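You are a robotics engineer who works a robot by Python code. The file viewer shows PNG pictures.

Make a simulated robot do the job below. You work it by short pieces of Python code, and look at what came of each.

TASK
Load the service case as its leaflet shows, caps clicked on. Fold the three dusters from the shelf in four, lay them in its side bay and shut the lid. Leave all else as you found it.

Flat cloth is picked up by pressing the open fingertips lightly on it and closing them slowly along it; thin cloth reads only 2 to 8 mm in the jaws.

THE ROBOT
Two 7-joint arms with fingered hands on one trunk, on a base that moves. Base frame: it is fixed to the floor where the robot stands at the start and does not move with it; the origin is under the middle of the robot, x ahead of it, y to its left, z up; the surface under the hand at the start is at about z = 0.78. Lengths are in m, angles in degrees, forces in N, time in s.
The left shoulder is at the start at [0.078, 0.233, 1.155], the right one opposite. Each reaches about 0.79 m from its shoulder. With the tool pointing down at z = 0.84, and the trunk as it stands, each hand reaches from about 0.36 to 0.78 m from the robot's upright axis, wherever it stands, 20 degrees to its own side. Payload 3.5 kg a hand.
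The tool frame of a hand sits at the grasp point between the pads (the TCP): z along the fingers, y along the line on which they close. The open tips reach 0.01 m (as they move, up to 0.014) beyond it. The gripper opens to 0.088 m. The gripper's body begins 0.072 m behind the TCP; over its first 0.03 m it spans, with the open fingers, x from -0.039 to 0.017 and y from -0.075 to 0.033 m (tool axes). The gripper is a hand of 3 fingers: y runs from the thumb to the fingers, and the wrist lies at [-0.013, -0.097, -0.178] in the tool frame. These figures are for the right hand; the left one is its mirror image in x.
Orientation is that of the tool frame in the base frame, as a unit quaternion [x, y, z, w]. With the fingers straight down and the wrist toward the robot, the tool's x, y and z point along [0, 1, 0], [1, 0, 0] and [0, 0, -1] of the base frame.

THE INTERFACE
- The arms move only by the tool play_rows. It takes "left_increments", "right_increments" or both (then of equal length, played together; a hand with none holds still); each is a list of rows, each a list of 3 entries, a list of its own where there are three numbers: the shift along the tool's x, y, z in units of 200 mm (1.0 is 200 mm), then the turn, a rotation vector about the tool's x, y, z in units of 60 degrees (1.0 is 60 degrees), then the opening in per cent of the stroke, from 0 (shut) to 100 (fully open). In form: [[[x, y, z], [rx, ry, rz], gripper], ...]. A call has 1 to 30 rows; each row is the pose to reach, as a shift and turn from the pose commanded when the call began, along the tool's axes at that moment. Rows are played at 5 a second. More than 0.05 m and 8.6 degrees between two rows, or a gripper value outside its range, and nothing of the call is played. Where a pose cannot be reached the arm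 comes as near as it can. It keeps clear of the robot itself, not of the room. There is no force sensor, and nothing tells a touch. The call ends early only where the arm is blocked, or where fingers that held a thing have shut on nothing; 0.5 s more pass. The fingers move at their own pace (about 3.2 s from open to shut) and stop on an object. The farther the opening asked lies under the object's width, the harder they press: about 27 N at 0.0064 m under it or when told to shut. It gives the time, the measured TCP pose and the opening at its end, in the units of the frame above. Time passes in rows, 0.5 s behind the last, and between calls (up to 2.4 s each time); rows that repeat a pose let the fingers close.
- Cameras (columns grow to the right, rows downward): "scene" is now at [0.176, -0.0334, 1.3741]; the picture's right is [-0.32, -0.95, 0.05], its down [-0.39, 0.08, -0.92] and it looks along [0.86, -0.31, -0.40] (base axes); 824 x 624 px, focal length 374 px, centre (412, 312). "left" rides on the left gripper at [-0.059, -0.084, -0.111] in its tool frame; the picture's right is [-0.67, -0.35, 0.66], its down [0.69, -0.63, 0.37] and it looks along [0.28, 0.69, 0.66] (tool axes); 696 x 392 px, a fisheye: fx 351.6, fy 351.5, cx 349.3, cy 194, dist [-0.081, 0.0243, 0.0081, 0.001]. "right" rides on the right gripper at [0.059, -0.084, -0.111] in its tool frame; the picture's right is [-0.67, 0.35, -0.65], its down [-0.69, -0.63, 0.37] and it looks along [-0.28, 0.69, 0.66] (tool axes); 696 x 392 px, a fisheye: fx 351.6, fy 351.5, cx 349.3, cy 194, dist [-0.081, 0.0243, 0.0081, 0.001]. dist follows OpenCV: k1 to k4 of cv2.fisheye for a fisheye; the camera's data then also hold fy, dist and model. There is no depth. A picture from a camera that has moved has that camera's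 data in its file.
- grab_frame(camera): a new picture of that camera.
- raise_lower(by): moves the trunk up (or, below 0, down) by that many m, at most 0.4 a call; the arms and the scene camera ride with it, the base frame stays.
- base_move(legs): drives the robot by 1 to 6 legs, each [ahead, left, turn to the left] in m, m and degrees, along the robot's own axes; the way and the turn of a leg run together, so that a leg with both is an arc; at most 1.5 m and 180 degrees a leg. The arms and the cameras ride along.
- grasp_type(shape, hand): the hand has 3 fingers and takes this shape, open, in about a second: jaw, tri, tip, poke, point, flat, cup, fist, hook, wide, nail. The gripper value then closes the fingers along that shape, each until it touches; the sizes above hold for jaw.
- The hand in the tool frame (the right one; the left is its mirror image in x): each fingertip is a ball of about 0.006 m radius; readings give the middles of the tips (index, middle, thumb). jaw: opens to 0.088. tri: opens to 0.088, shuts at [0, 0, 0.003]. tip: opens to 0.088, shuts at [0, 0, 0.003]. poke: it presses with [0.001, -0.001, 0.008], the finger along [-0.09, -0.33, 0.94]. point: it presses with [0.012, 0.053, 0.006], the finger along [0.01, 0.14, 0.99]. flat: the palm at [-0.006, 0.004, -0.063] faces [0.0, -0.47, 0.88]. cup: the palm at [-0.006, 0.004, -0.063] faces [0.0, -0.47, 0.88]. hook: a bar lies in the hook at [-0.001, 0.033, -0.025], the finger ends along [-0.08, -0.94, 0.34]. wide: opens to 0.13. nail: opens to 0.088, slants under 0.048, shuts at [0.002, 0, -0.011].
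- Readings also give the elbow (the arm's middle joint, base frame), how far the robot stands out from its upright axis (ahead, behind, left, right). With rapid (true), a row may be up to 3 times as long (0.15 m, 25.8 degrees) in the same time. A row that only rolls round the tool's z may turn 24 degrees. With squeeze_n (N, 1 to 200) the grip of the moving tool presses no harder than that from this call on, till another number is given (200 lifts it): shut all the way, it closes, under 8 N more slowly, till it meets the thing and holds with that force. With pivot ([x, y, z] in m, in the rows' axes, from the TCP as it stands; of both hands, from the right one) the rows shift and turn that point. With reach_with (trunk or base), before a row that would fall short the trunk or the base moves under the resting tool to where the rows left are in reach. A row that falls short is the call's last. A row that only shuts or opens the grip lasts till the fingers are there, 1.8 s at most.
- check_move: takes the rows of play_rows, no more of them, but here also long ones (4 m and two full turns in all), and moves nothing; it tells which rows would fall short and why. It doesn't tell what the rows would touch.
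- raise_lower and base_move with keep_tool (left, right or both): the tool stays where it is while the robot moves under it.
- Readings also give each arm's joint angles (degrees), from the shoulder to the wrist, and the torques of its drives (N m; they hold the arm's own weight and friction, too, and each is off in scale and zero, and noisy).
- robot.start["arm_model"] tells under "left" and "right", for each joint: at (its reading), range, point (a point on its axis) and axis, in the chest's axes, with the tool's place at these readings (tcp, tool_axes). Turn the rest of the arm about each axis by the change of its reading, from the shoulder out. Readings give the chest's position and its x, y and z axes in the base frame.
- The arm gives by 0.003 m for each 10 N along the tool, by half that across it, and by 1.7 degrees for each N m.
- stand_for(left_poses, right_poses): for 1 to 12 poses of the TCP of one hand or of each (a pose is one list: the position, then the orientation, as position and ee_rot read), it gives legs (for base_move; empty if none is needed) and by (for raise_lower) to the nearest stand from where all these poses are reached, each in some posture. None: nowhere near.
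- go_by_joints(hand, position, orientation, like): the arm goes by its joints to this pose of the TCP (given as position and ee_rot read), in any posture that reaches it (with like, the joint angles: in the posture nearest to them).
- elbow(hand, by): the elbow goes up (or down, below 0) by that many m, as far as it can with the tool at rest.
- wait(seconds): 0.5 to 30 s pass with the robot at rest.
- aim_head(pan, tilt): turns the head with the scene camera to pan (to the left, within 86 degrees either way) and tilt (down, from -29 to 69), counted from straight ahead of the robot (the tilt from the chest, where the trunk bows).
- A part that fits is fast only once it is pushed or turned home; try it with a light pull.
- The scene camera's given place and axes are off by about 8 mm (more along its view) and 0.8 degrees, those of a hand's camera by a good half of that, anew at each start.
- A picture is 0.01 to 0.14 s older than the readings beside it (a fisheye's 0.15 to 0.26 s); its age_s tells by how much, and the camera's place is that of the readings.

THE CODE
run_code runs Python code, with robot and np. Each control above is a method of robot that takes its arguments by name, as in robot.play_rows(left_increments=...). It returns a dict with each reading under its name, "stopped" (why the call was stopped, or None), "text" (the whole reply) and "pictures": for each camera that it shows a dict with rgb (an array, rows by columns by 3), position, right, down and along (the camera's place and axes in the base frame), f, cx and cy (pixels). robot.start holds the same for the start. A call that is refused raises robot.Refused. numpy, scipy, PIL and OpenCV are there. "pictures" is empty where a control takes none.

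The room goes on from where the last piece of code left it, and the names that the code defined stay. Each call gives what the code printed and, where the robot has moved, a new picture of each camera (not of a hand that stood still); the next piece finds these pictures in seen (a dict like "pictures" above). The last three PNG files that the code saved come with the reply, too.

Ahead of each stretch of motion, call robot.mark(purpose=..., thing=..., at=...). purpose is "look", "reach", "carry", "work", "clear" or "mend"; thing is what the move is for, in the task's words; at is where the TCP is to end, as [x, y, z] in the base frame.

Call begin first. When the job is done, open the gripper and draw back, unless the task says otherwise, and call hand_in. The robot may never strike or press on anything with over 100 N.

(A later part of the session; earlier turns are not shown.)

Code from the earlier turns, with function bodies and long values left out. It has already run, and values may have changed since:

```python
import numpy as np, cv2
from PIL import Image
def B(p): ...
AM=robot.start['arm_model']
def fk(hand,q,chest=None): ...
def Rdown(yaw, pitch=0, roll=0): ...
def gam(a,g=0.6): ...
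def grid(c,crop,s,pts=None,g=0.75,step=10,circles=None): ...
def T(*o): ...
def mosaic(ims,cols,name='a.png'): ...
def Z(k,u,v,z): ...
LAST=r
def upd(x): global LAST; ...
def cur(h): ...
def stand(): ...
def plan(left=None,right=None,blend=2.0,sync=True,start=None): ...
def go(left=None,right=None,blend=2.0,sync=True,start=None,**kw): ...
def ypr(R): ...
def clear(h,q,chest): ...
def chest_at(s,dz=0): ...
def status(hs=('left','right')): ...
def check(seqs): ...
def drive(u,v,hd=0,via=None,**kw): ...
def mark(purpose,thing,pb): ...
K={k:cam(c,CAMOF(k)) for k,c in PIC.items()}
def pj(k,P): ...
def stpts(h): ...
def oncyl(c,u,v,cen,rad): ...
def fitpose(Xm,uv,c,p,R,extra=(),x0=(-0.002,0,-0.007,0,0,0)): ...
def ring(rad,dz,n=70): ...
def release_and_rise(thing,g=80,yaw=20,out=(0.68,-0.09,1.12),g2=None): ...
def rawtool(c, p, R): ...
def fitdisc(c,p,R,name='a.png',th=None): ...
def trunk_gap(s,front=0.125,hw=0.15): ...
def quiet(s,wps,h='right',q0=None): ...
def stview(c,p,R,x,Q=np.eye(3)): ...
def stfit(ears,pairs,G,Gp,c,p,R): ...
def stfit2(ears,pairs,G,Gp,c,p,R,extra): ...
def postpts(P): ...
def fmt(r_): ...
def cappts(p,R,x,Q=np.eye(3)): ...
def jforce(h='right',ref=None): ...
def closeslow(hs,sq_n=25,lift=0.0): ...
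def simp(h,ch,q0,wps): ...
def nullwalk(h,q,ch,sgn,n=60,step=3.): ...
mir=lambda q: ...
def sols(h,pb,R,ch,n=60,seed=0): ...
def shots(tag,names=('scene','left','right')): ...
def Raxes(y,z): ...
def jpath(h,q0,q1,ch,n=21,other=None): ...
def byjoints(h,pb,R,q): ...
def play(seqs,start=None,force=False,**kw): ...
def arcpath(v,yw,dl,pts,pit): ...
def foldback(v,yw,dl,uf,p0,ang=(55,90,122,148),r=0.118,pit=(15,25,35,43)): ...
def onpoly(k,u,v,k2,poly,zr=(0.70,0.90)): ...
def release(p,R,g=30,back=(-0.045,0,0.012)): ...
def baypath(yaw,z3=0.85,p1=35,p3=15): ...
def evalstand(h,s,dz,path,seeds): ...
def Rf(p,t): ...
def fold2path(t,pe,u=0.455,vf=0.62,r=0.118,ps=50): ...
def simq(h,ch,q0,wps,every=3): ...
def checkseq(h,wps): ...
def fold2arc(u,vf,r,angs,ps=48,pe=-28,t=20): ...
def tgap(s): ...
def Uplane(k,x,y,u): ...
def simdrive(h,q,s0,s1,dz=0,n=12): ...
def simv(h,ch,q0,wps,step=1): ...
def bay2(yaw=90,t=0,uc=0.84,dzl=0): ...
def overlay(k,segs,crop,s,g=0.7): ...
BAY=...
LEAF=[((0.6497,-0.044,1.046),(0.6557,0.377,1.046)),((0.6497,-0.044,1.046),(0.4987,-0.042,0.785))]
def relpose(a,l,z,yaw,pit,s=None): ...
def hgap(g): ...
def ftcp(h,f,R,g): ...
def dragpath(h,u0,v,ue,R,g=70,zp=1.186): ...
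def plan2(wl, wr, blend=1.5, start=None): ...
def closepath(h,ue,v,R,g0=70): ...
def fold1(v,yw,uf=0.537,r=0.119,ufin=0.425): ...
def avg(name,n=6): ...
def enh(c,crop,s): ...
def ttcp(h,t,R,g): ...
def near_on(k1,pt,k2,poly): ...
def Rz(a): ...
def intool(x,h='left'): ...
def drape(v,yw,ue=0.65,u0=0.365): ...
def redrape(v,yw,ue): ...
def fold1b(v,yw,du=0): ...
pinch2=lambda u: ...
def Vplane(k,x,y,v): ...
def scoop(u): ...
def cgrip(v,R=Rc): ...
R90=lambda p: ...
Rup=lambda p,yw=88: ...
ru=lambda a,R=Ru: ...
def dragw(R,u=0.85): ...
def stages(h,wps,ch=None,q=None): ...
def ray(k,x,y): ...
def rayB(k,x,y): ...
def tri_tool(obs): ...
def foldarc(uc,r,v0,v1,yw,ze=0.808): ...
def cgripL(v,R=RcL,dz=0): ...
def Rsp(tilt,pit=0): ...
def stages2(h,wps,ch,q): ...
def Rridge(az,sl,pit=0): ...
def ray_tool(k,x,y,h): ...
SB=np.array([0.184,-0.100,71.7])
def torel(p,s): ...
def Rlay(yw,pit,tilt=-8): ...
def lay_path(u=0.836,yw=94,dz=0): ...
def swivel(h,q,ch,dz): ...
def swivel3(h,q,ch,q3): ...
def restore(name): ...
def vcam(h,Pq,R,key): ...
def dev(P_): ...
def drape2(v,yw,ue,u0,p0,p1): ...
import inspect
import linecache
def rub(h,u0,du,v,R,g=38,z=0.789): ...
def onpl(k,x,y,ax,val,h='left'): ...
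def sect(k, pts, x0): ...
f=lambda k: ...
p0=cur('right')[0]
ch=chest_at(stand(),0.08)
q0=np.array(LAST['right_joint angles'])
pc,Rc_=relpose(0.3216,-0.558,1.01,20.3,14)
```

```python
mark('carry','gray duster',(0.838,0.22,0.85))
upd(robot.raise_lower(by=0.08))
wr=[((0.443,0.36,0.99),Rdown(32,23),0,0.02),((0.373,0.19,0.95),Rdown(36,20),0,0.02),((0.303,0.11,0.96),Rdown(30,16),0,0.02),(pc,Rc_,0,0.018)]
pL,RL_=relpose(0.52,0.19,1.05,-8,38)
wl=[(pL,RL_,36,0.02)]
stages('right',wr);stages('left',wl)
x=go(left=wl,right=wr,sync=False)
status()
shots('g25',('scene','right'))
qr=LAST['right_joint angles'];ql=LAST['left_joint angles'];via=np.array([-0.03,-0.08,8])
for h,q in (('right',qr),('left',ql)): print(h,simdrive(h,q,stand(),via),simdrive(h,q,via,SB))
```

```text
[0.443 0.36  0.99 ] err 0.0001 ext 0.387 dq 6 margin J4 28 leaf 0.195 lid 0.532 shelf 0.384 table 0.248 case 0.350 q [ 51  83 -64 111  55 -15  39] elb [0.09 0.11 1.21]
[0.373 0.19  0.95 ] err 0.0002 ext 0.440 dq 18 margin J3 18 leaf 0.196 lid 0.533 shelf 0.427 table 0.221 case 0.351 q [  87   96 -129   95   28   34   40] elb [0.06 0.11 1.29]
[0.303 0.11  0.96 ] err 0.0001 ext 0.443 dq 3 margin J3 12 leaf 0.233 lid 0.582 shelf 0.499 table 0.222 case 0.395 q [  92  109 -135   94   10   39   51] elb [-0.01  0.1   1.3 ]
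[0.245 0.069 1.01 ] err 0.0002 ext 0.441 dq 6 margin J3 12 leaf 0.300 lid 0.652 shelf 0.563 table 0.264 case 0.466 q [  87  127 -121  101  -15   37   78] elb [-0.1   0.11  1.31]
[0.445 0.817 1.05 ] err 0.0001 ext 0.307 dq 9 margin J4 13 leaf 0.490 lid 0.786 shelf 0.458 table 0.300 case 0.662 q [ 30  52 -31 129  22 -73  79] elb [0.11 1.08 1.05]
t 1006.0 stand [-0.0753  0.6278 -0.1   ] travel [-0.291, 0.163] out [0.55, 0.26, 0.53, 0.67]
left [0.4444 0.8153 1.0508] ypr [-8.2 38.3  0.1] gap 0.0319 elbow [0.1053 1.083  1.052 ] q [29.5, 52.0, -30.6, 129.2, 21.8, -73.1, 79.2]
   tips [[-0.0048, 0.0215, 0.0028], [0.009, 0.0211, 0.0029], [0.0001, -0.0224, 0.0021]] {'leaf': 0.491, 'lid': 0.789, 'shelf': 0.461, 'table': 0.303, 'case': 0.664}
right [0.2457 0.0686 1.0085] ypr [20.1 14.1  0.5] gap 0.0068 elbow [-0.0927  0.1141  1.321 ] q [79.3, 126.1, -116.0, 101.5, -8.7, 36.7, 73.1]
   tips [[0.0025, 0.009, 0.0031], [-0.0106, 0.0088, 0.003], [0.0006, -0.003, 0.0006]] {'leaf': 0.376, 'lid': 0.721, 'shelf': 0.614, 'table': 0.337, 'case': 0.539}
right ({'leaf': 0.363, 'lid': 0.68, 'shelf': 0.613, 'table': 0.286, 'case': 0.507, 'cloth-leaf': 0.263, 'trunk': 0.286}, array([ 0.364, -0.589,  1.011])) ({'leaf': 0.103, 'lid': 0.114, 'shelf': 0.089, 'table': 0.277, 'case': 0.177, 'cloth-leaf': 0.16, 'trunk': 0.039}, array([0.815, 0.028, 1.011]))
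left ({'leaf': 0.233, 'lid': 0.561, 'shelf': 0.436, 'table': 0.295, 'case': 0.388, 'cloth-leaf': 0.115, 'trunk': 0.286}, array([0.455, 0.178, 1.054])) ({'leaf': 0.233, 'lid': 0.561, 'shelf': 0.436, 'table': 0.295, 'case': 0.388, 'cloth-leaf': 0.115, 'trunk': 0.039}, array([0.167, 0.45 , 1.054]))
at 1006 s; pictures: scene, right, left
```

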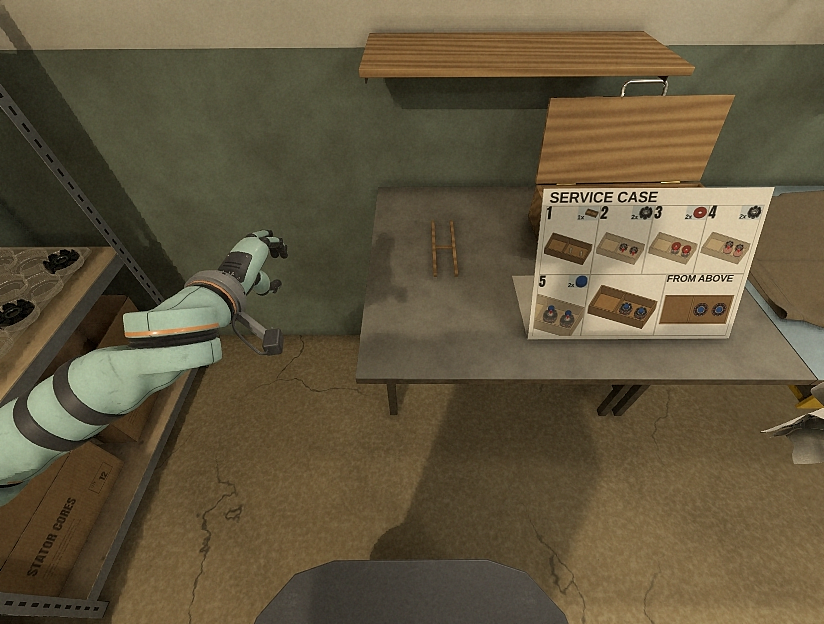

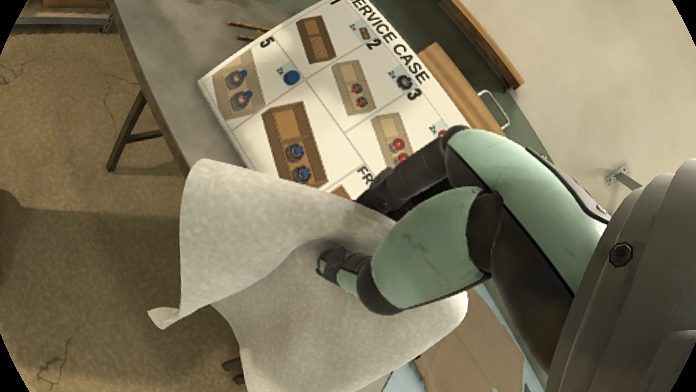

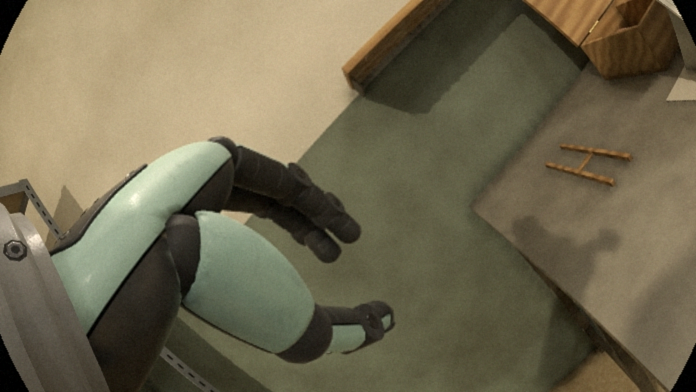

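```python
def lay2(u=0.836,yw=94,dz=0.012):
    return [((u-0.003,0.02,0.975),Rlay(yw,11),0,0.012),((u,0.035,0.955),Rlay(yw,12),0,0.012),((u,0.085,0.945),Rlay(yw,12),0,0.010),((u,0.12,0.939),Rlay(yw,12),0,0.010),((u,0.152,0.921),Rlay(yw,10),0,0.010),
    ((u,0.177,0.896),Rlay(yw,5,-10),0,0.010),((u,0.193,0.876),Rlay(yw,-1,-10),0,0.009),((u,0.216,0.860+dz/2),Rlay(yw,-7,-10),0,0.007),((u,0.221,0.842+dz),Rlay(yw,-11,-10),0,0.007)]
chB=chest_at(SB)
for q in (np.array(qr),np.array([53,125,-96,103,10,37,59.])):
    print(q,B(fk('right',q,chB)[0]));stages('right',lay2(),chB,q)
print(AM['right']['range'])
```

```text
[  79.3  126.1 -116.   101.5   -8.7   36.7   73.1] [0.8146 0.0277 1.0109]
[0.833 0.02  0.975] err 0.0001 ext 0.422 dq 3 margin J2 21 leaf 0.101 lid 0.105 shelf 0.090 table 0.245 case 0.145 q [  83  123 -124  100   -5   29   63] elb [ 0.68 -0.27  1.31]
[0.836 0.035 0.955] err 0.0002 ext 0.433 dq 4 margin J3 14 leaf 0.101 lid 0.095 shelf 0.112 table 0.224 case 0.124 q [  90  118 -133   97    6   29   54] elb [ 0.69 -0.25  1.3 ]
[0.836 0.085 0.945] err 0.0002 ext 0.442 dq 2 margin J3 11 leaf 0.098 lid 0.093 shelf 0.079 table 0.214 case 0.114 q [  92  109 -136   94   18   25   49] elb [ 0.71 -0.2   1.3 ]
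[0.836 0.12  0.939] err 0.0001 ext 0.451 dq 2 margin J3 11 leaf 0.099 lid 0.092 shelf 0.053 table 0.208 case 0.108 q [  90  103 -134   91   26   23   46] elb [ 0.71 -0.17  1.3 ]
[0.836 0.152 0.921] err 0.0001 ext 0.465 dq 2 margin J3 13 leaf 0.099 lid 0.090 shelf 0.039 table 0.191 case 0.091 q [  87   95 -132   87   32   21   46] elb [ 0.72 -0.13  1.29]
[0.836 0.177 0.896] err 0.0001 ext 0.477 dq 2 margin J3 13 leaf 0.102 lid 0.090 shelf 0.034 table 0.169 case 0.069 q [  87   87 -134   83   34   15   50] elb [ 0.72 -0.09  1.28]
[0.836 0.193 0.876] err 0.0001 ext 0.493 dq 3 margin J3 4 leaf 0.104 lid 0.087 shelf 0.025 table 0.152 case 0.052 q [  91   78 -143   78   34   15   59] elb [ 0.71 -0.05  1.28]
[0.836 0.216 0.866] err 0.0208 ext 0.512 dq 7 margin J3 0 leaf 0.098 lid 0.087 shelf 0.024 table 0.147 case 0.047 q [  92   69 -147   71   19   16   81] elb [ 0.7  -0.    1.27]
[0.836 0.221 0.854] err 0.0181 ext 0.523 dq 5 margin J3 0 leaf 0.090 lid 0.087 shelf 0.029 table 0.135 case 0.035 q [  90   65 -147   66    4   18   97] elb [0.69 0.01 1.26]
[ 53. 125. -96. 103.  10.  37.  59.] [0.8145 0.0289 1.0155]
[0.833 0.02  0.975] err 0.0002 ext 0.419 dq 3 margin J2 22 leaf 0.101 lid 0.105 shelf 0.088 table 0.245 case 0.145 q [  55  121 -101  101   13   31   49] elb [ 0.68 -0.25  1.33]
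[0.836 0.035 0.955] err 0.0002 ext 0.429 dq 2 margin J2 27 leaf 0.101 lid 0.095 shelf 0.112 table 0.224 case 0.124 q [  57  116 -105   98   20   30   43] elb [ 0.69 -0.23  1.32]
[0.836 0.085 0.945] err 0.0002 ext 0.438 dq 1 margin J2 31 leaf 0.098 lid 0.093 shelf 0.079 table 0.214 case 0.114 q [  58  110 -102   95   18   24   51] elb [ 0.71 -0.21  1.3 ]
[0.836 0.12  0.939] err 0.0001 ext 0.448 dq 2 margin J2 38 leaf 0.099 lid 0.092 shelf 0.053 table 0.208 case 0.108 q [  61  105 -101   92   14   21   57] elb [ 0.71 -0.19  1.28]
[0.836 0.152 0.921] err 0.0001 ext 0.463 dq 2 margin J2 43 leaf 0.099 lid 0.090 shelf 0.039 table 0.191 case 0.091 q [  65   98 -104   88    9   18   66] elb [ 0.72 -0.16  1.27]
[0.836 0.177 0.896] err 0.0001 ext 0.475 dq 3 margin J3 32 leaf 0.102 lid 0.090 shelf 0.037 table 0.169 case 0.069 q [  74   91 -115   84    2   12   78] elb [ 0.72 -0.12  1.26]
[0.836 0.193 0.876] err 0.0002 ext 0.492 dq 5 margin J3 18 leaf 0.104 lid 0.087 shelf 0.027 table 0.152 case 0.052 q [  83   82 -129   78    0   12   88] elb [ 0.72 -0.07  1.26]
[0.836 0.216 0.866] err 0.0001 ext 0.512 dq 3 margin J3 6 leaf 0.100 lid 0.086 shelf 0.024 table 0.144 case 0.044 q [  89   71 -141   71    0   15   96] elb [ 0.7  -0.02  1.26]
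[0.836 0.221 0.854] err 0.0001 ext 0.523 dq 2 margin J3 1 leaf 0.091 lid 0.084 shelf 0.027 table 0.133 case 0.033 q [  90   65 -146   66    0   18  100] elb [0.69 0.01 1.26]
[[-66.0, 170.0], [-23.0, 147.0], [-147.0, 147.0], [2.0, 144.0], [-164.0, 164.0], [-164.0, 164.0], [-172.0, 172.0]]
at 1006 s; pictures: none, as the robot has not moved
```

```python
x=drive(*SB,via=[tuple(via)]);print(x['stopped'])
upd(robot.aim_head(pan=-40,tilt=35))
status()
shots('g26',('scene','right'))
Image.fromarray(overlay('Cg26',BAY+LEAF,(400,210,680,480),4)).save('a.png')
Image.fromarray(overlay('Rg26',BAY+LEAF,(0,0,500,392),2)).save('b.png')
```

```text
None
t 1014.9 stand [ 0.1836 -0.1044 71.9   ] travel [-0.292, 0.163] out [0.55, 0.25, 0.53, 0.67]
left [0.1629 0.4496 1.051 ] ypr [64.4 38.3  0. ] gap 0.0319 elbow [-0.1946  0.2072  1.053 ] q [29.4, 52.1, -30.5, 129.2, 21.9, -73.1, 79.2]
   tips [[-0.0048, 0.0215, 0.0028], [0.009, 0.0211, 0.0029], [0.0001, -0.0224, 0.0021]] {'leaf': 0.427, 'lid': 0.781, 'shelf': 0.67, 'table': 0.371, 'case': 0.591}
right [0.815  0.0337 1.0085] ypr [92.4 14.   0.3] gap 0.0068 elbow [ 0.6687 -0.2754  1.321 ] q [79.1, 126.1, -115.8, 101.6, -8.8, 36.5, 73.2]
   tips [[0.0027, 0.0094, 0.004], [-0.0104, 0.009, 0.0027], [0.0014, -0.0018, 0.0006]] {'leaf': 0.102, 'lid': 0.113, 'shelf': 0.086, 'table': 0.277, 'case': 0.177}
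at 1015 s; pictures: scene, right, left, a.png, b.png
```

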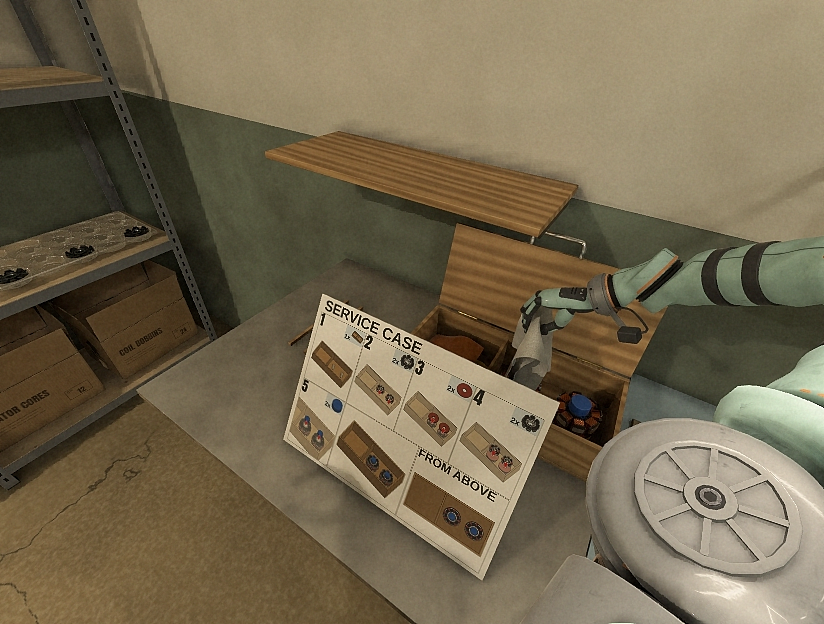

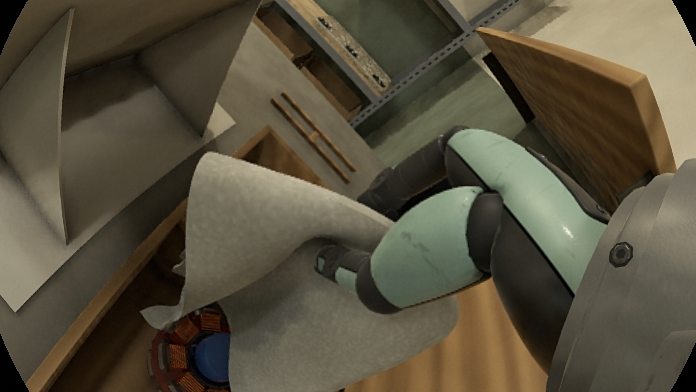

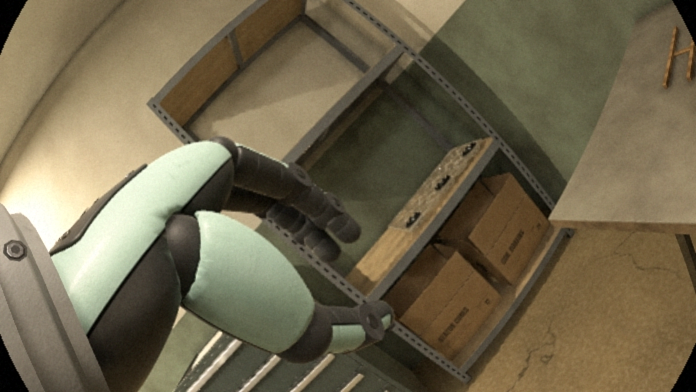

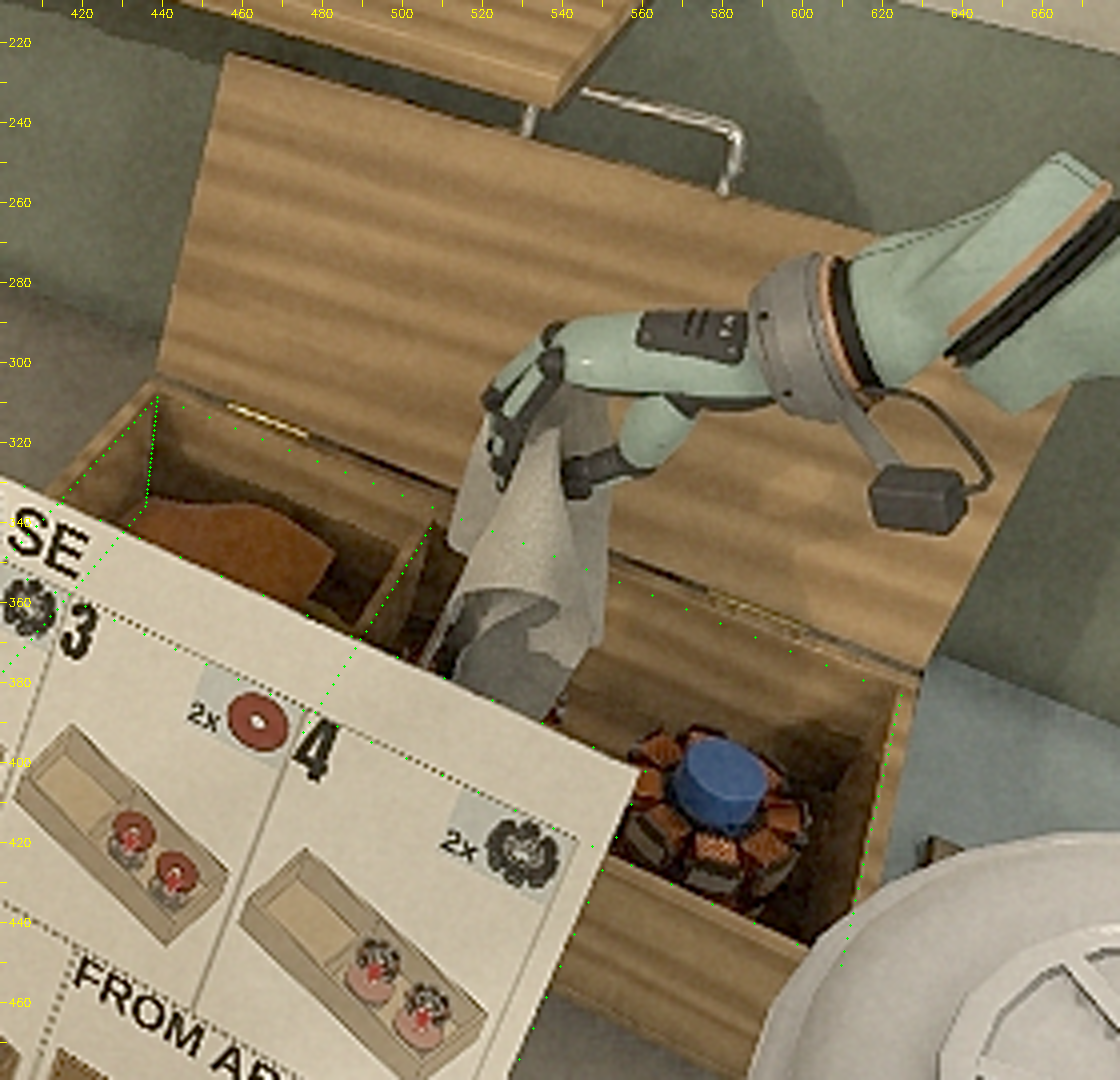

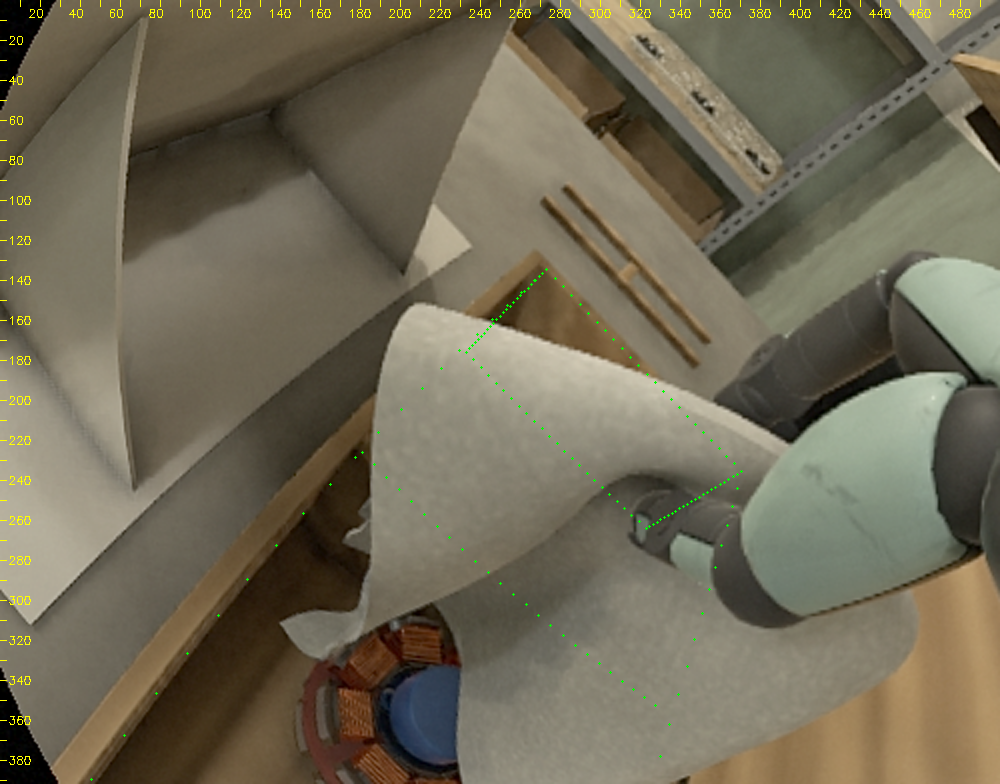

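```python
shots('g27',('scene','right'))
p0=cur('right')[0]
for nm,pt in (('finger closed',(512,345)),('thumb closed',(550,369)),('crest closed',(535,312))):
    for u in (0.85,0.865,0.88,0.895):
        q=Uplane('Cg27',*pt,u);print(nm,q,np.round(q-p0,3),round(np.linalg.norm(q-p0),3))
Image.fromarray(grid(K['Cg27'],(485,295,575,400),9,g=0.6)).save('a.png')
q=np.array(LAST['right_joint angles'])
for pit in (12,6,0):
    print(pit);stages('right',[((0.833,0.018,0.975),Rlay(94,pit),0,0.012),((0.836,0.02,0.945),Rlay(94,pit),0,0.012),((0.836,0.085,0.94),Rlay(94,(pit+12)/2),0,0.012)])
```

```text
finger closed [0.85   0.0713 0.9293] [ 0.035  0.038 -0.079] 0.094
finger closed [0.865  0.0738 0.916 ] [ 0.05   0.04  -0.093] 0.113
finger closed [0.88   0.0764 0.9027] [ 0.065  0.043 -0.106] 0.131
finger closed [0.895  0.079  0.8894] [ 0.08   0.045 -0.119] 0.15
thumb closed [ 0.85   -0.0107  0.9089] [ 0.035 -0.044 -0.1  ] 0.115
thumb closed [ 0.865  -0.0102  0.8951] [ 0.05  -0.044 -0.113] 0.131
thumb closed [ 0.88   -0.0098  0.8812] [ 0.065 -0.044 -0.127] 0.149
thumb closed [ 0.895  -0.0094  0.8674] [ 0.08  -0.043 -0.141] 0.168
crest closed [0.85   0.0481 1.0245] [0.035 0.014 0.016] 0.041
crest closed [0.865  0.05   1.0136] [0.05  0.016 0.005] 0.053
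crest closed [0.88   0.052  1.0028] [ 0.065  0.018 -0.006] 0.068
crest closed [0.895 0.054 0.992] [ 0.08   0.02  -0.017] 0.084
12
[0.833 0.018 0.975] err 0.0001 ext 0.422 dq 3 margin J2 21 leaf 0.101 lid 0.104 shelf 0.088 table 0.244 case 0.144 q [  85  124 -126  100   -3   30   61] elb [ 0.68 -0.27  1.31]
[0.836 0.02  0.945] err 0.0001 ext 0.435 dq 4 margin J3 8 leaf 0.104 lid 0.092 shelf 0.116 table 0.214 case 0.114 q [  93  120 -139   96    9   30   48] elb [ 0.69 -0.25  1.3 ]
[0.836 0.085 0.94 ] err 0.0002 ext 0.444 dq 3 margin J3 5 leaf 0.099 lid 0.092 shelf 0.082 table 0.209 case 0.109 q [  96  109 -142   94   23   25   45] elb [ 0.71 -0.2   1.3 ]
6
[0.833 0.018 0.975] err 0.0001 ext 0.416 dq 3 margin J2 21 leaf 0.100 lid 0.111 shelf 0.088 table 0.248 case 0.148 q [  74  123 -114  102  -15   27   76] elb [ 0.68 -0.26  1.32]
[0.836 0.02  0.945] err 0.0002 ext 0.427 dq 4 margin J3 22 leaf 0.100 lid 0.099 shelf 0.105 table 0.218 case 0.118 q [  80  118 -125   99   -3   25   65] elb [ 0.69 -0.25  1.31]
[0.836 0.085 0.94 ] err 0.0002 ext 0.440 dq 3 margin J3 20 leaf 0.097 lid 0.095 shelf 0.071 table 0.211 case 0.111 q [  84  109 -127   95   10   22   59] elb [ 0.71 -0.2   1.3 ]
0
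[0.833 0.018 0.975] err 0.0001 ext 0.416 dq 6 margin J2 21 leaf 0.097 lid 0.114 shelf 0.087 table 0.251 case 0.151 q [  63  121 -102  103  -30   26   94] elb [ 0.68 -0.25  1.33]
[0.836 0.02  0.945] err 0.0002 ext 0.422 dq 3 margin J2 26 leaf 0.095 lid 0.102 shelf 0.093 table 0.221 case 0.121 q [  66  117 -109  100  -21   23   86] elb [ 0.69 -0.24  1.32]
[0.836 0.085 0.94 ] err 0.0002 ext 0.437 dq 3 margin J2 30 leaf 0.094 lid 0.099 shelf 0.061 table 0.213 case 0.113 q [  70  109 -111   96   -4   20   75] elb [ 0.71 -0.2   1.3 ]
at 1015 s; pictures: a.png
```

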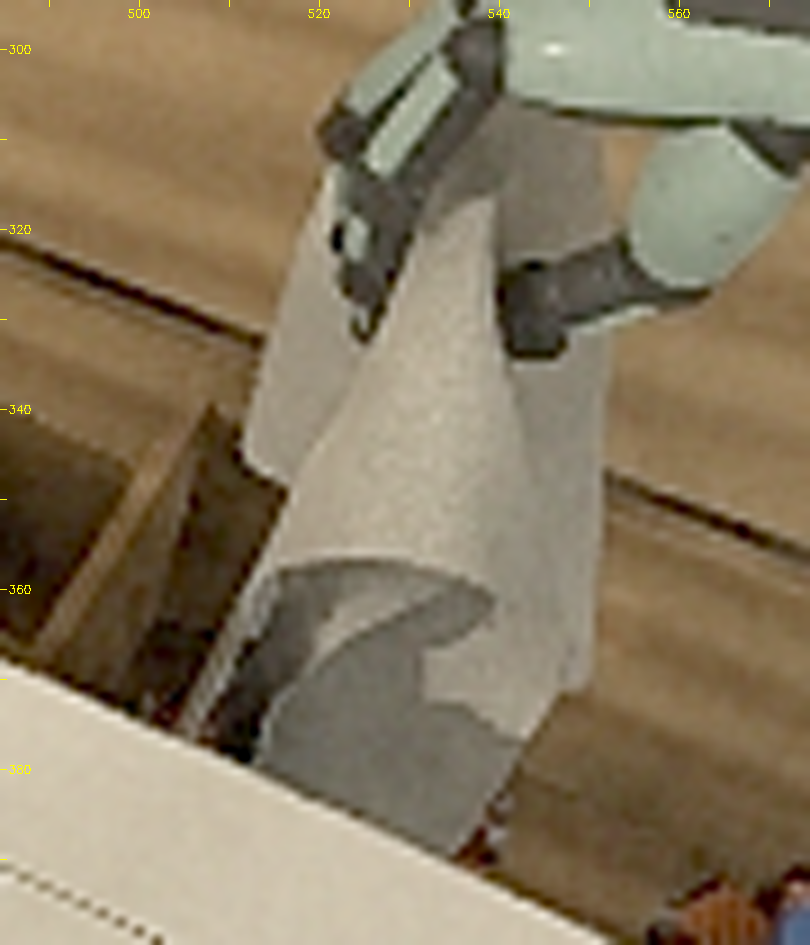

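```python
u=0.835;yw=94
w=[((0.827,0.016,0.975),Rlay(yw,7,-5),0,0.011),((0.833,0.030,0.946),Rlay(yw,6,-6),0,0.010),((u,0.085,0.939),Rlay(yw,9),0,0.010),((u,0.12,0.936),Rlay(yw,11),0,0.010),((u,0.150,0.922),Rlay(yw,10),0,0.010)]
stages('right',w)
mark('carry','gray duster',(0.838,0.221,0.854))
x=go(right=w,blend=1.2)
shots('g28',('scene','right'))
status(('right',))
Image.fromarray(overlay('Cg28',BAY,(400,220,620,420),5,g=0.6)).save('a.png')
Image.fromarray(grid(K['Rg28'],(0,0,520,392),2,g=0.55)).save('b.png')
```

```text
[0.827 0.016 0.975] err 0.0001 ext 0.419 dq 2 margin J2 21 leaf 0.101 lid 0.107 shelf 0.088 table 0.247 case 0.147 q [  76  123 -116  101  -13   30   74] elb [ 0.68 -0.26  1.32]
[0.833 0.03  0.946] err 0.0002 ext 0.430 dq 2 margin J3 24 leaf 0.098 lid 0.097 shelf 0.108 table 0.219 case 0.119 q [  79  117 -123   98   -4   26   68] elb [ 0.69 -0.24  1.31]
[0.835 0.085 0.939] err 0.0002 ext 0.439 dq 3 margin J3 22 leaf 0.096 lid 0.096 shelf 0.072 table 0.210 case 0.110 q [  82  109 -125   95   11   21   58] elb [ 0.71 -0.2   1.3 ]
[0.835 0.12  0.936] err 0.0002 ext 0.449 dq 3 margin J3 22 leaf 0.097 lid 0.093 shelf 0.052 table 0.206 case 0.106 q [  80  104 -123   92   20   21   52] elb [ 0.71 -0.18  1.29]
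[0.835 0.15  0.922] err 0.0002 ext 0.462 dq 2 margin J3 24 leaf 0.098 lid 0.091 shelf 0.039 table 0.192 case 0.092 q [  79   98 -122   88   24   19   53] elb [ 0.72 -0.15  1.28]
t 1019.9 stand [ 0.1836 -0.1044 71.9   ] travel [-0.292, 0.163] out [0.55, 0.25, 0.53, 0.63]
right [0.8349 0.1506 0.9233] ypr [95.3  9.4 -8.3] gap 0.0068 elbow [ 0.7197 -0.1514  1.283 ] q [77.2, 99.3, -118.8, 89.6, 21.0, 17.9, 55.4]
   tips [[0.0027, 0.0094, 0.004], [-0.0104, 0.009, 0.0027], [0.0014, -0.0018, 0.0006]] {'leaf': 0.098, 'lid': 0.094, 'shelf': 0.038, 'table': 0.196, 'case': 0.096}
at 1020 s; pictures: scene, right, a.png, b.png
```

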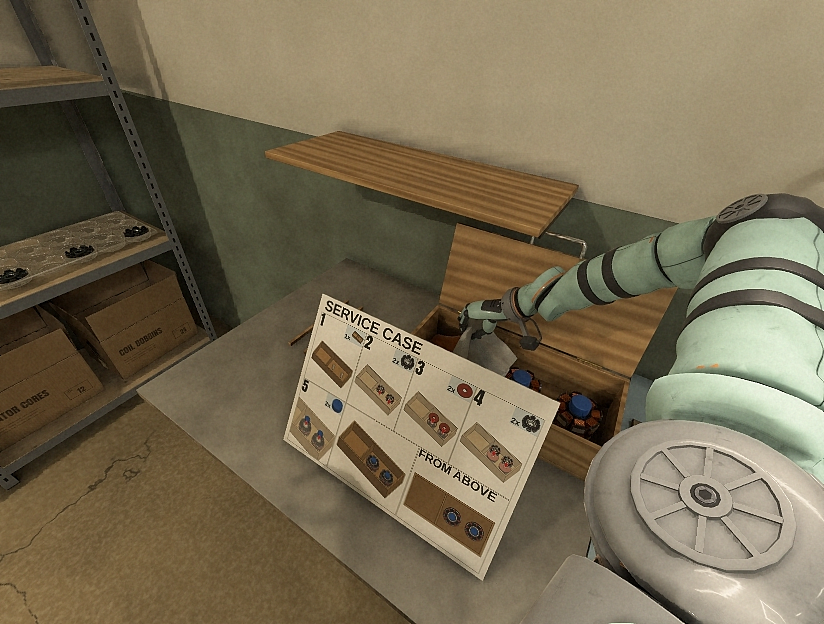

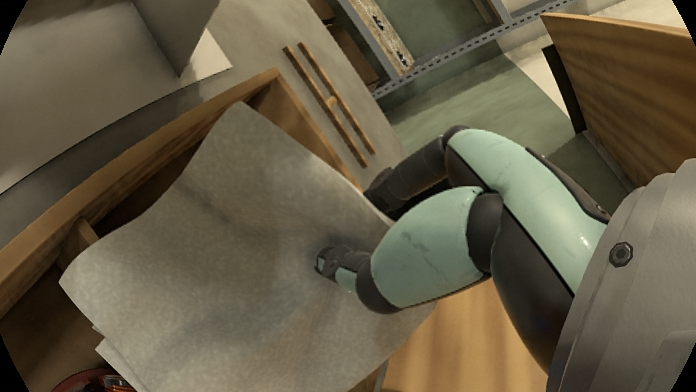

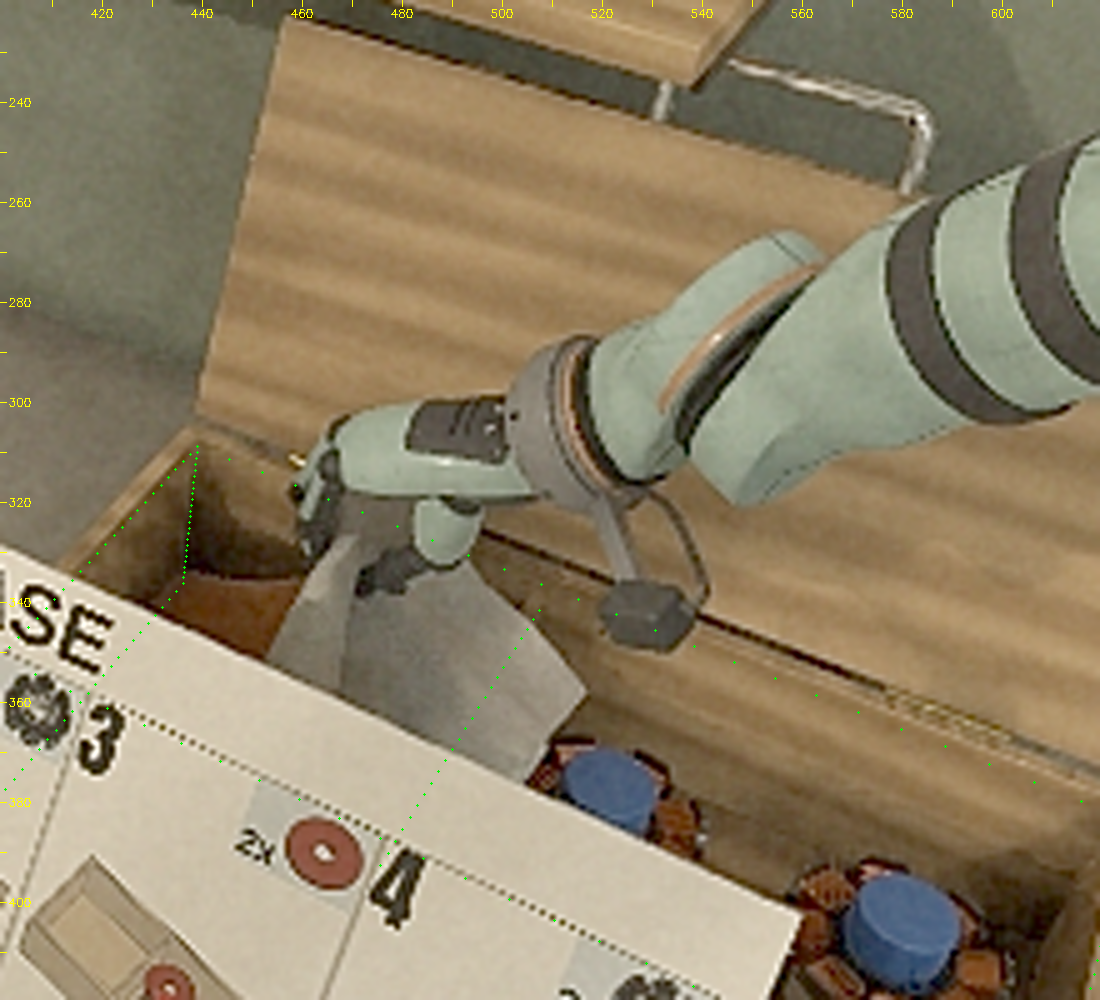

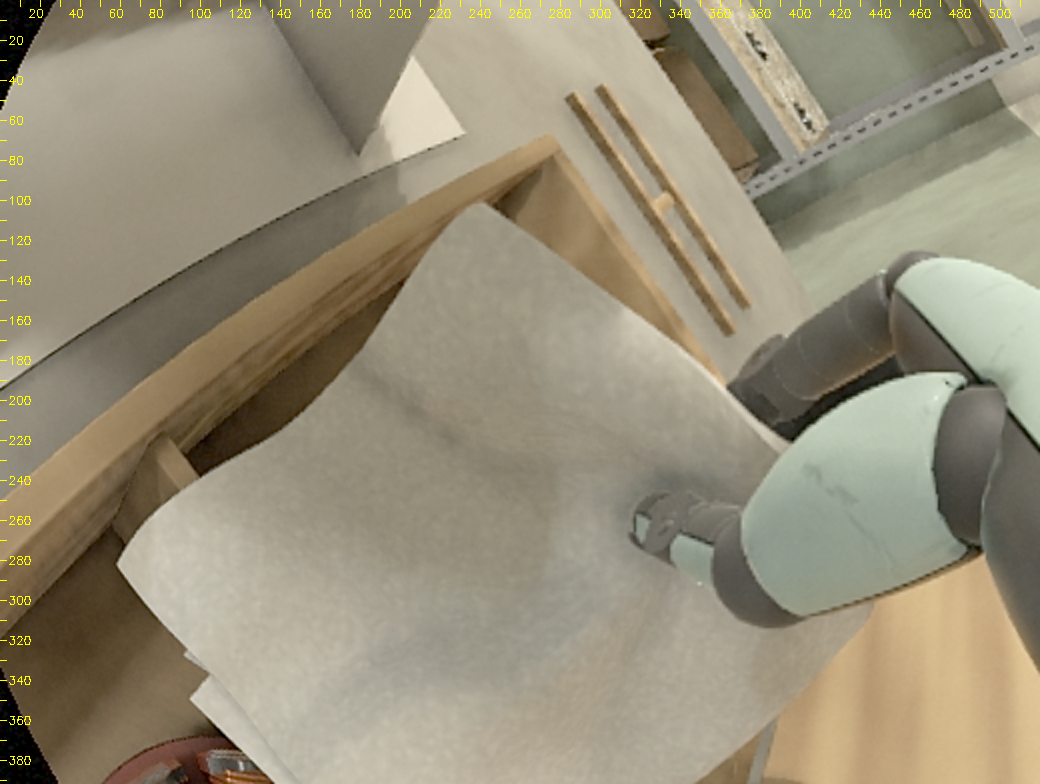

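```python
for z in (0.865,0.872,0.88): print(z,'closed',Z('Cg28',517,358,z).round(3),'open',Z('Rg28',60,283,z).round(3),'inner',Z('Rg28',96,348,z).round(3))
print('divider x open edge',Z('Rg28',101,242,0.868).round(3),'wall at divider',Z('Rg28',80,218,0.865).round(3))
print('back: cloth at divider',Z('Cg28',505,344,0.87).round(3),'divider back end',Z('Cg26',508,340,0.865).round(3))
for u in (0.755,0.765,0.775): print('crest open',Uplane('Rg28',242,102,u))
u=0.837
w=[((u,0.177,0.897),Rlay(yw,5,-10),0,0.010),((u,0.193,0.878),Rlay(yw,-1,-10),0,0.009),((u,0.214,0.866),Rlay(yw,-6,-10),0,0.007),((u,0.221,0.854),Rlay(yw,-10,-10),0,0.007)]
stages('right',w);check(plan(right=w,blend=1.2))
```

```text
0.865 closed [0.889 0.061 0.865] open [0.763 0.071 0.865] inner [0.791 0.063 0.865]
0.872 closed [0.882 0.06  0.872] open [0.764 0.07  0.872] inner [0.79  0.063 0.872]
0.88 closed [0.873 0.059 0.88 ] open [0.764 0.068 0.88 ] inner [0.789 0.061 0.88 ]
divider x open edge [0.763 0.098 0.868] wall at divider [0.749 0.097 0.865]
back: cloth at divider [0.911 0.097 0.87 ] divider back end [0.933 0.097 0.865]
crest open [0.755  0.1821 0.909 ]
crest open [0.765  0.0838 0.9824]
crest open [ 0.775  -0.0146  1.0558]
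[0.837 0.177 0.897] err 0.0002 ext 0.476 dq 2 margin J3 22 leaf 0.098 lid 0.090 shelf 0.034 table 0.170 case 0.070 q [  81   90 -125   84   19   13   63] elb [ 0.72 -0.11  1.27]
[0.837 0.193 0.878] err 0.0002 ext 0.492 dq 4 margin J3 11 leaf 0.104 lid 0.087 shelf 0.024 table 0.154 case 0.054 q [  88   81 -136   78   18   13   72] elb [ 0.72 -0.06  1.27]
[0.837 0.214 0.866] err 0.0001 ext 0.510 dq 3 margin J3 1 leaf 0.101 lid 0.085 shelf 0.023 table 0.144 case 0.044 q [  91   71 -146   71   18   16   80] elb [ 0.7  -0.01  1.27]
[0.837 0.221 0.854] err 0.0169 ext 0.522 dq 5 margin J3 0 leaf 0.091 lid 0.085 shelf 0.027 table 0.135 case 0.035 q [  90   66 -147   67    9   18   92] elb [0.69 0.01 1.26]
every row is in reach
right fingertips at the last pose, as now bent (base frame): [[0.851, 0.153, 0.848], [0.864, 0.152, 0.852], [0.852, 0.142, 0.854]]
at 1020 s; pictures: scene
```

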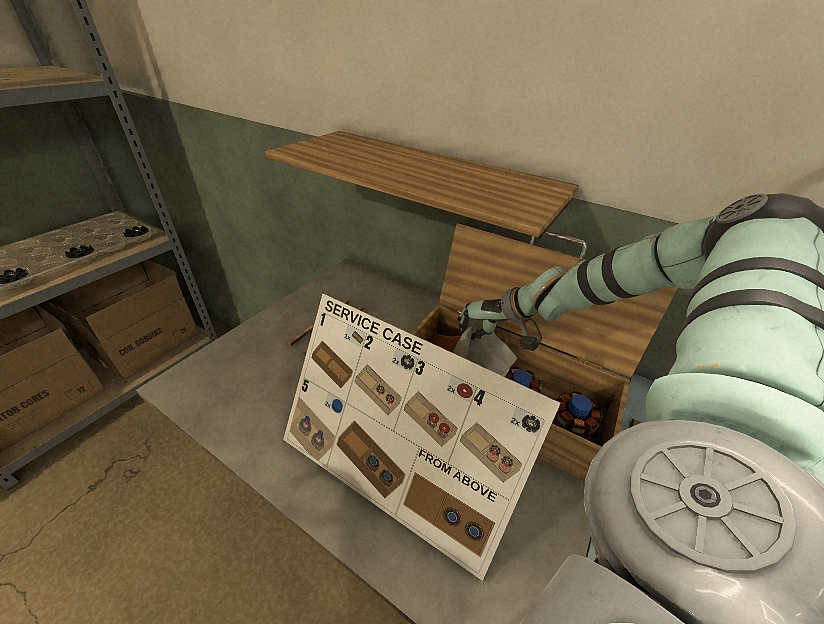

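```python
u=0.840
w=[((u,0.177,0.897),Rlay(yw,5,-10),0,0.010),((u,0.196,0.876),Rlay(yw,-1,-11),0,0.009)]
stages('right',w)
x=go(right=w,blend=1.2)
shots('g29',('scene','right'))
status(('right',))
w=[((u,0.216,0.865),Rlay(yw,-6,-11),0,0.007),((u,0.222,0.854),Rlay(yw,-9,-11),0,0.007)]
stages('right',w)
Image.fromarray(overlay('Cg29',BAY,(400,220,620,420),5,g=0.6)).save('a.png')
```

```text
[0.84  0.177 0.897] err 0.0002 ext 0.478 dq 2 margin J3 22 leaf 0.098 lid 0.088 shelf 0.033 table 0.170 case 0.070 q [  81   90 -125   83   19   14   63] elb [ 0.72 -0.1   1.27]
[0.84  0.196 0.876] err 0.0001 ext 0.494 dq 3 margin J3 11 leaf 0.107 lid 0.085 shelf 0.025 table 0.152 case 0.052 q [  87   80 -136   78   18   12   72] elb [ 0.72 -0.06  1.27]
t 1022.3 stand [ 0.1836 -0.1044 71.9   ] travel [-0.292, 0.163] out [0.55, 0.25, 0.53, 0.59]
right [0.8392 0.1958 0.876 ] ypr [ 94.1  -1.9 -10.9] gap 0.0068 elbow [ 0.7153 -0.0594  1.271 ] q [87.3, 81.3, -135.5, 78.7, 17.3, 11.6, 72.2]
   tips [[0.0027, 0.0094, 0.004], [-0.0104, 0.009, 0.0027], [0.0014, -0.0018, 0.0006]] {'leaf': 0.107, 'lid': 0.087, 'shelf': 0.025, 'table': 0.154, 'case': 0.054}
[0.84  0.216 0.865] err 0.0001 ext 0.511 dq 3 margin J3 1 leaf 0.100 lid 0.084 shelf 0.023 table 0.143 case 0.043 q [  91   71 -146   71   18   15   80] elb [ 0.7  -0.01  1.27]
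[0.84  0.222 0.854] err 0.0113 ext 0.521 dq 3 margin J3 0 leaf 0.091 lid 0.083 shelf 0.027 table 0.134 case 0.034 q [  90   66 -147   67   13   16   88] elb [0.69 0.01 1.26]
at 1022 s; pictures: scene, right, a.png
```

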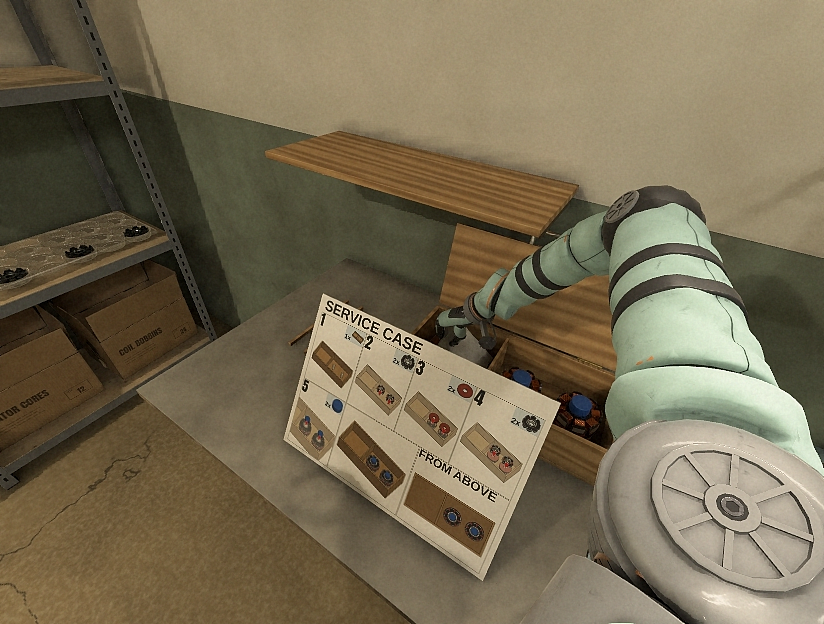

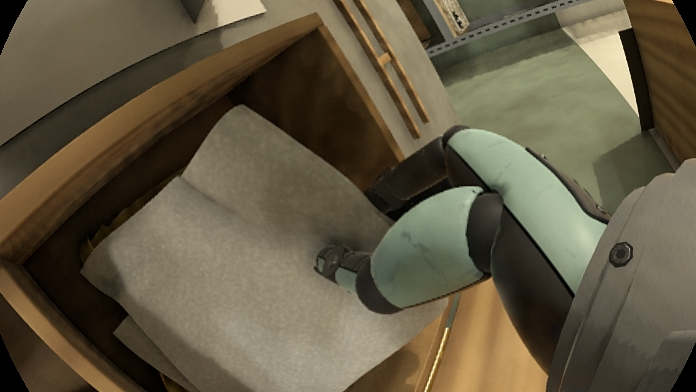

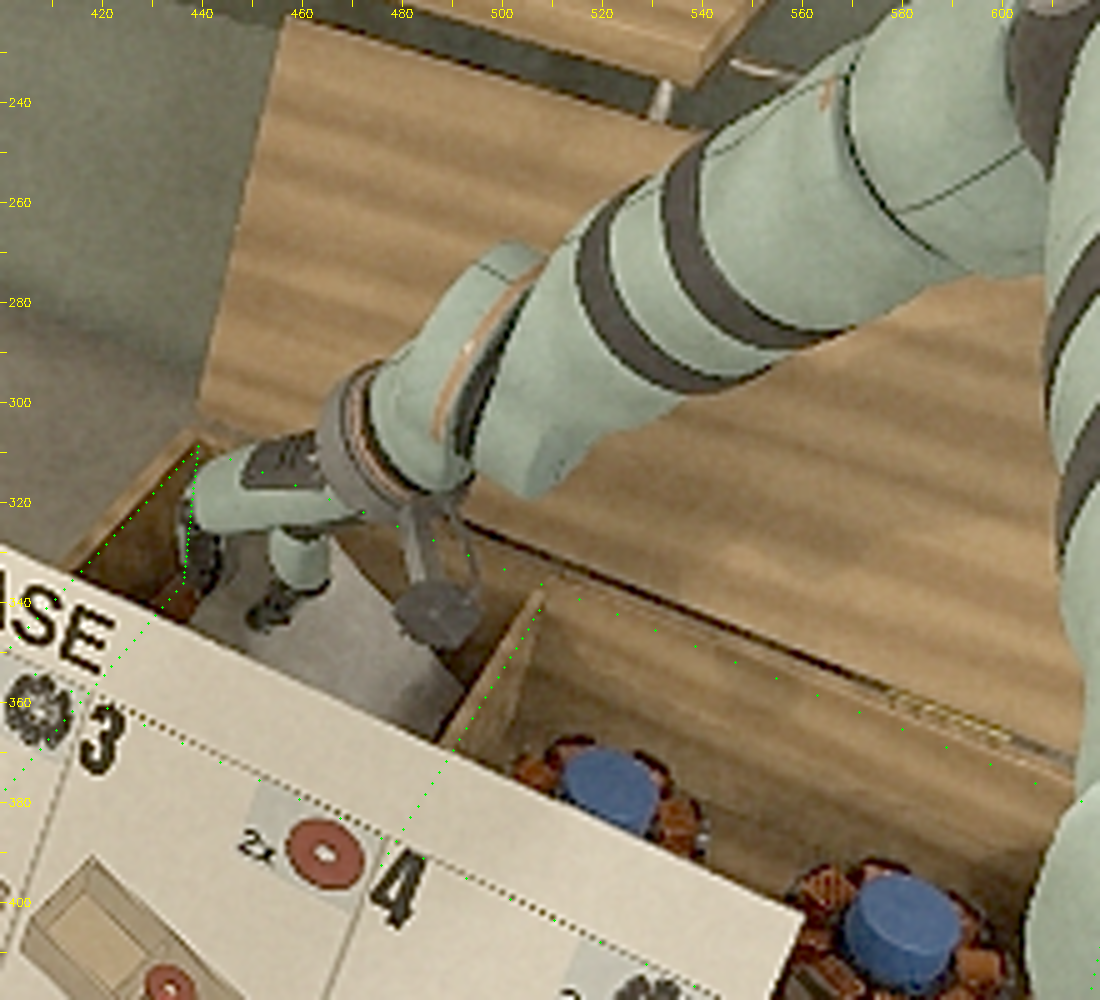

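```python
Ra=Rlay(yw,-8,-11)
w=[((u,0.212,0.864),Rlay(yw,-5,-11),0,0.007),((u,0.220,0.851),Ra,0,0.007)]
wo=[(ftcp('right',(u,0.229,0.847),Ra,14),Ra,14,0.01,2.5),(ftcp('right',(u,0.234,0.847),Ra,30),Ra,30,0.01,3)]
Rb2=Rlay(yw,-1,-11);Rb3=Rlay(yw,8,-11)
w2=[(ftcp('right',(u,0.245,0.869),Rb2,34),Rb2,34,0.008),(ftcp('right',(u,0.252,0.90),Rb3,36),Rb3,36,0.010)]
stages('right',w+wo+w2)
sq=plan(right=w+wo+w2,blend=0.8);check(sq)
```

```text
[0.84  0.212 0.864] err 0.0001 ext 0.508 dq 2 margin J3 4 leaf 0.100 lid 0.083 shelf 0.024 table 0.141 case 0.041 q [  89   73 -143   72   18   14   78] elb [ 0.7  -0.02  1.26]
[0.84  0.22  0.851] err 0.0013 ext 0.520 dq 2 margin J3 0 leaf 0.091 lid 0.080 shelf 0.027 table 0.129 case 0.029 q [  89   67 -147   68   18   16   83] elb [0.69 0.01 1.26]
[0.838 0.217 0.851] err 0.0000 ext 0.520 dq 0 margin J3 0 leaf 0.091 lid 0.080 shelf 0.035 table 0.129 case 0.029 q [  90   67 -147   69   18   15   82] elb [0.7  0.   1.26]
[0.838 0.215 0.852] err 0.0003 ext 0.517 dq 0 margin J3 0 leaf 0.091 lid 0.082 shelf 0.034 table 0.129 case 0.029 q [  90   68 -147   69   18   15   82] elb [0.7  0.   1.26]
[0.839 0.224 0.872] err 0.0001 ext 0.515 dq 4 margin J3 1 leaf 0.093 lid 0.082 shelf 0.024 table 0.132 case 0.032 q [  87   75 -136   73   18   13   75] elb [ 0.71 -0.03  1.26]
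[0.84 0.23 0.9 ] err 0.0000 ext 0.506 dq 6 margin J3 12 leaf 0.103 lid 0.086 shelf 0.020 table 0.151 case 0.051 q [  78   84 -120   76   20   14   65] elb [ 0.72 -0.07  1.26]
every row is in reach
right fingertips at the last pose, as now bent (base frame): [[0.855, 0.163, 0.897], [0.868, 0.161, 0.9], [0.857, 0.151, 0.899]]
at 1022 s; pictures: scene
```

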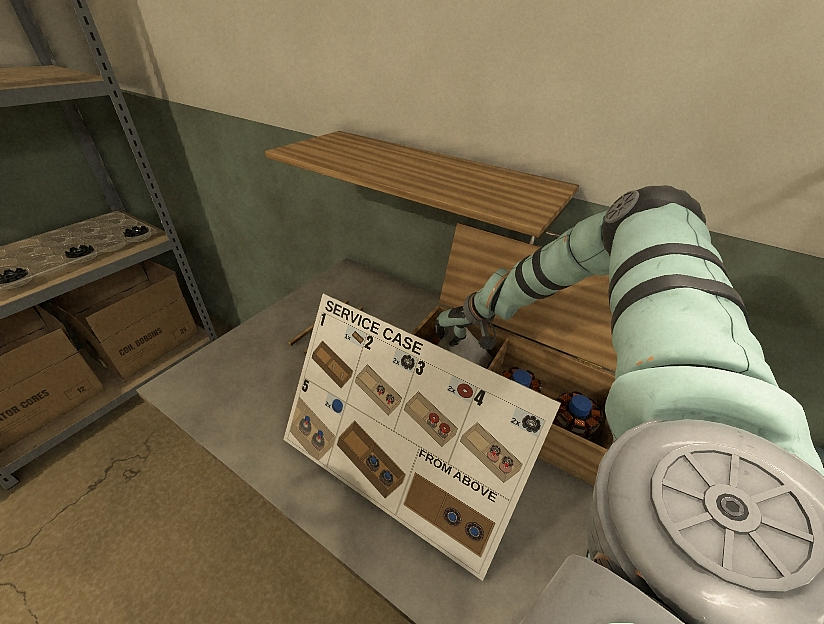

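```python
x=go(right=w,blend=0.8,force=True)
mark('clear','gray duster',w2[-1][0])
x=go(right=wo+w2,blend=0.8,force=True)
shots('g30',('scene','right'))
status(('right',))
Image.fromarray(overlay('Cg30',BAY,(400,220,620,420),5,g=0.6)).save('a.png')
Image.fromarray(grid(K['Rg30'],(0,0,520,392),2,g=0.55)).save('b.png')
```

```text
t 1027.3 stand [ 0.1835 -0.1044 71.9   ] travel [-0.292, 0.163] out [0.57, 0.25, 0.53, 0.6]
right [0.8394 0.2298 0.9   ] ypr [ 95.3   7.2 -11.2] gap 0.031 elbow [ 0.7214 -0.082   1.254 ] q [76.2, 85.1, -115.6, 77.9, 13.8, 12.3, 69.5]
   tips [[0.0053, 0.0209, 0.0032], [-0.008, 0.0218, 0.0037], [0.0004, -0.0229, 0.0031]] {'leaf': 0.105, 'lid': 0.092, 'shelf': 0.022, 'table': 0.174, 'case': 0.074}
at 1027 s; pictures: scene, right, a.png, b.png
```

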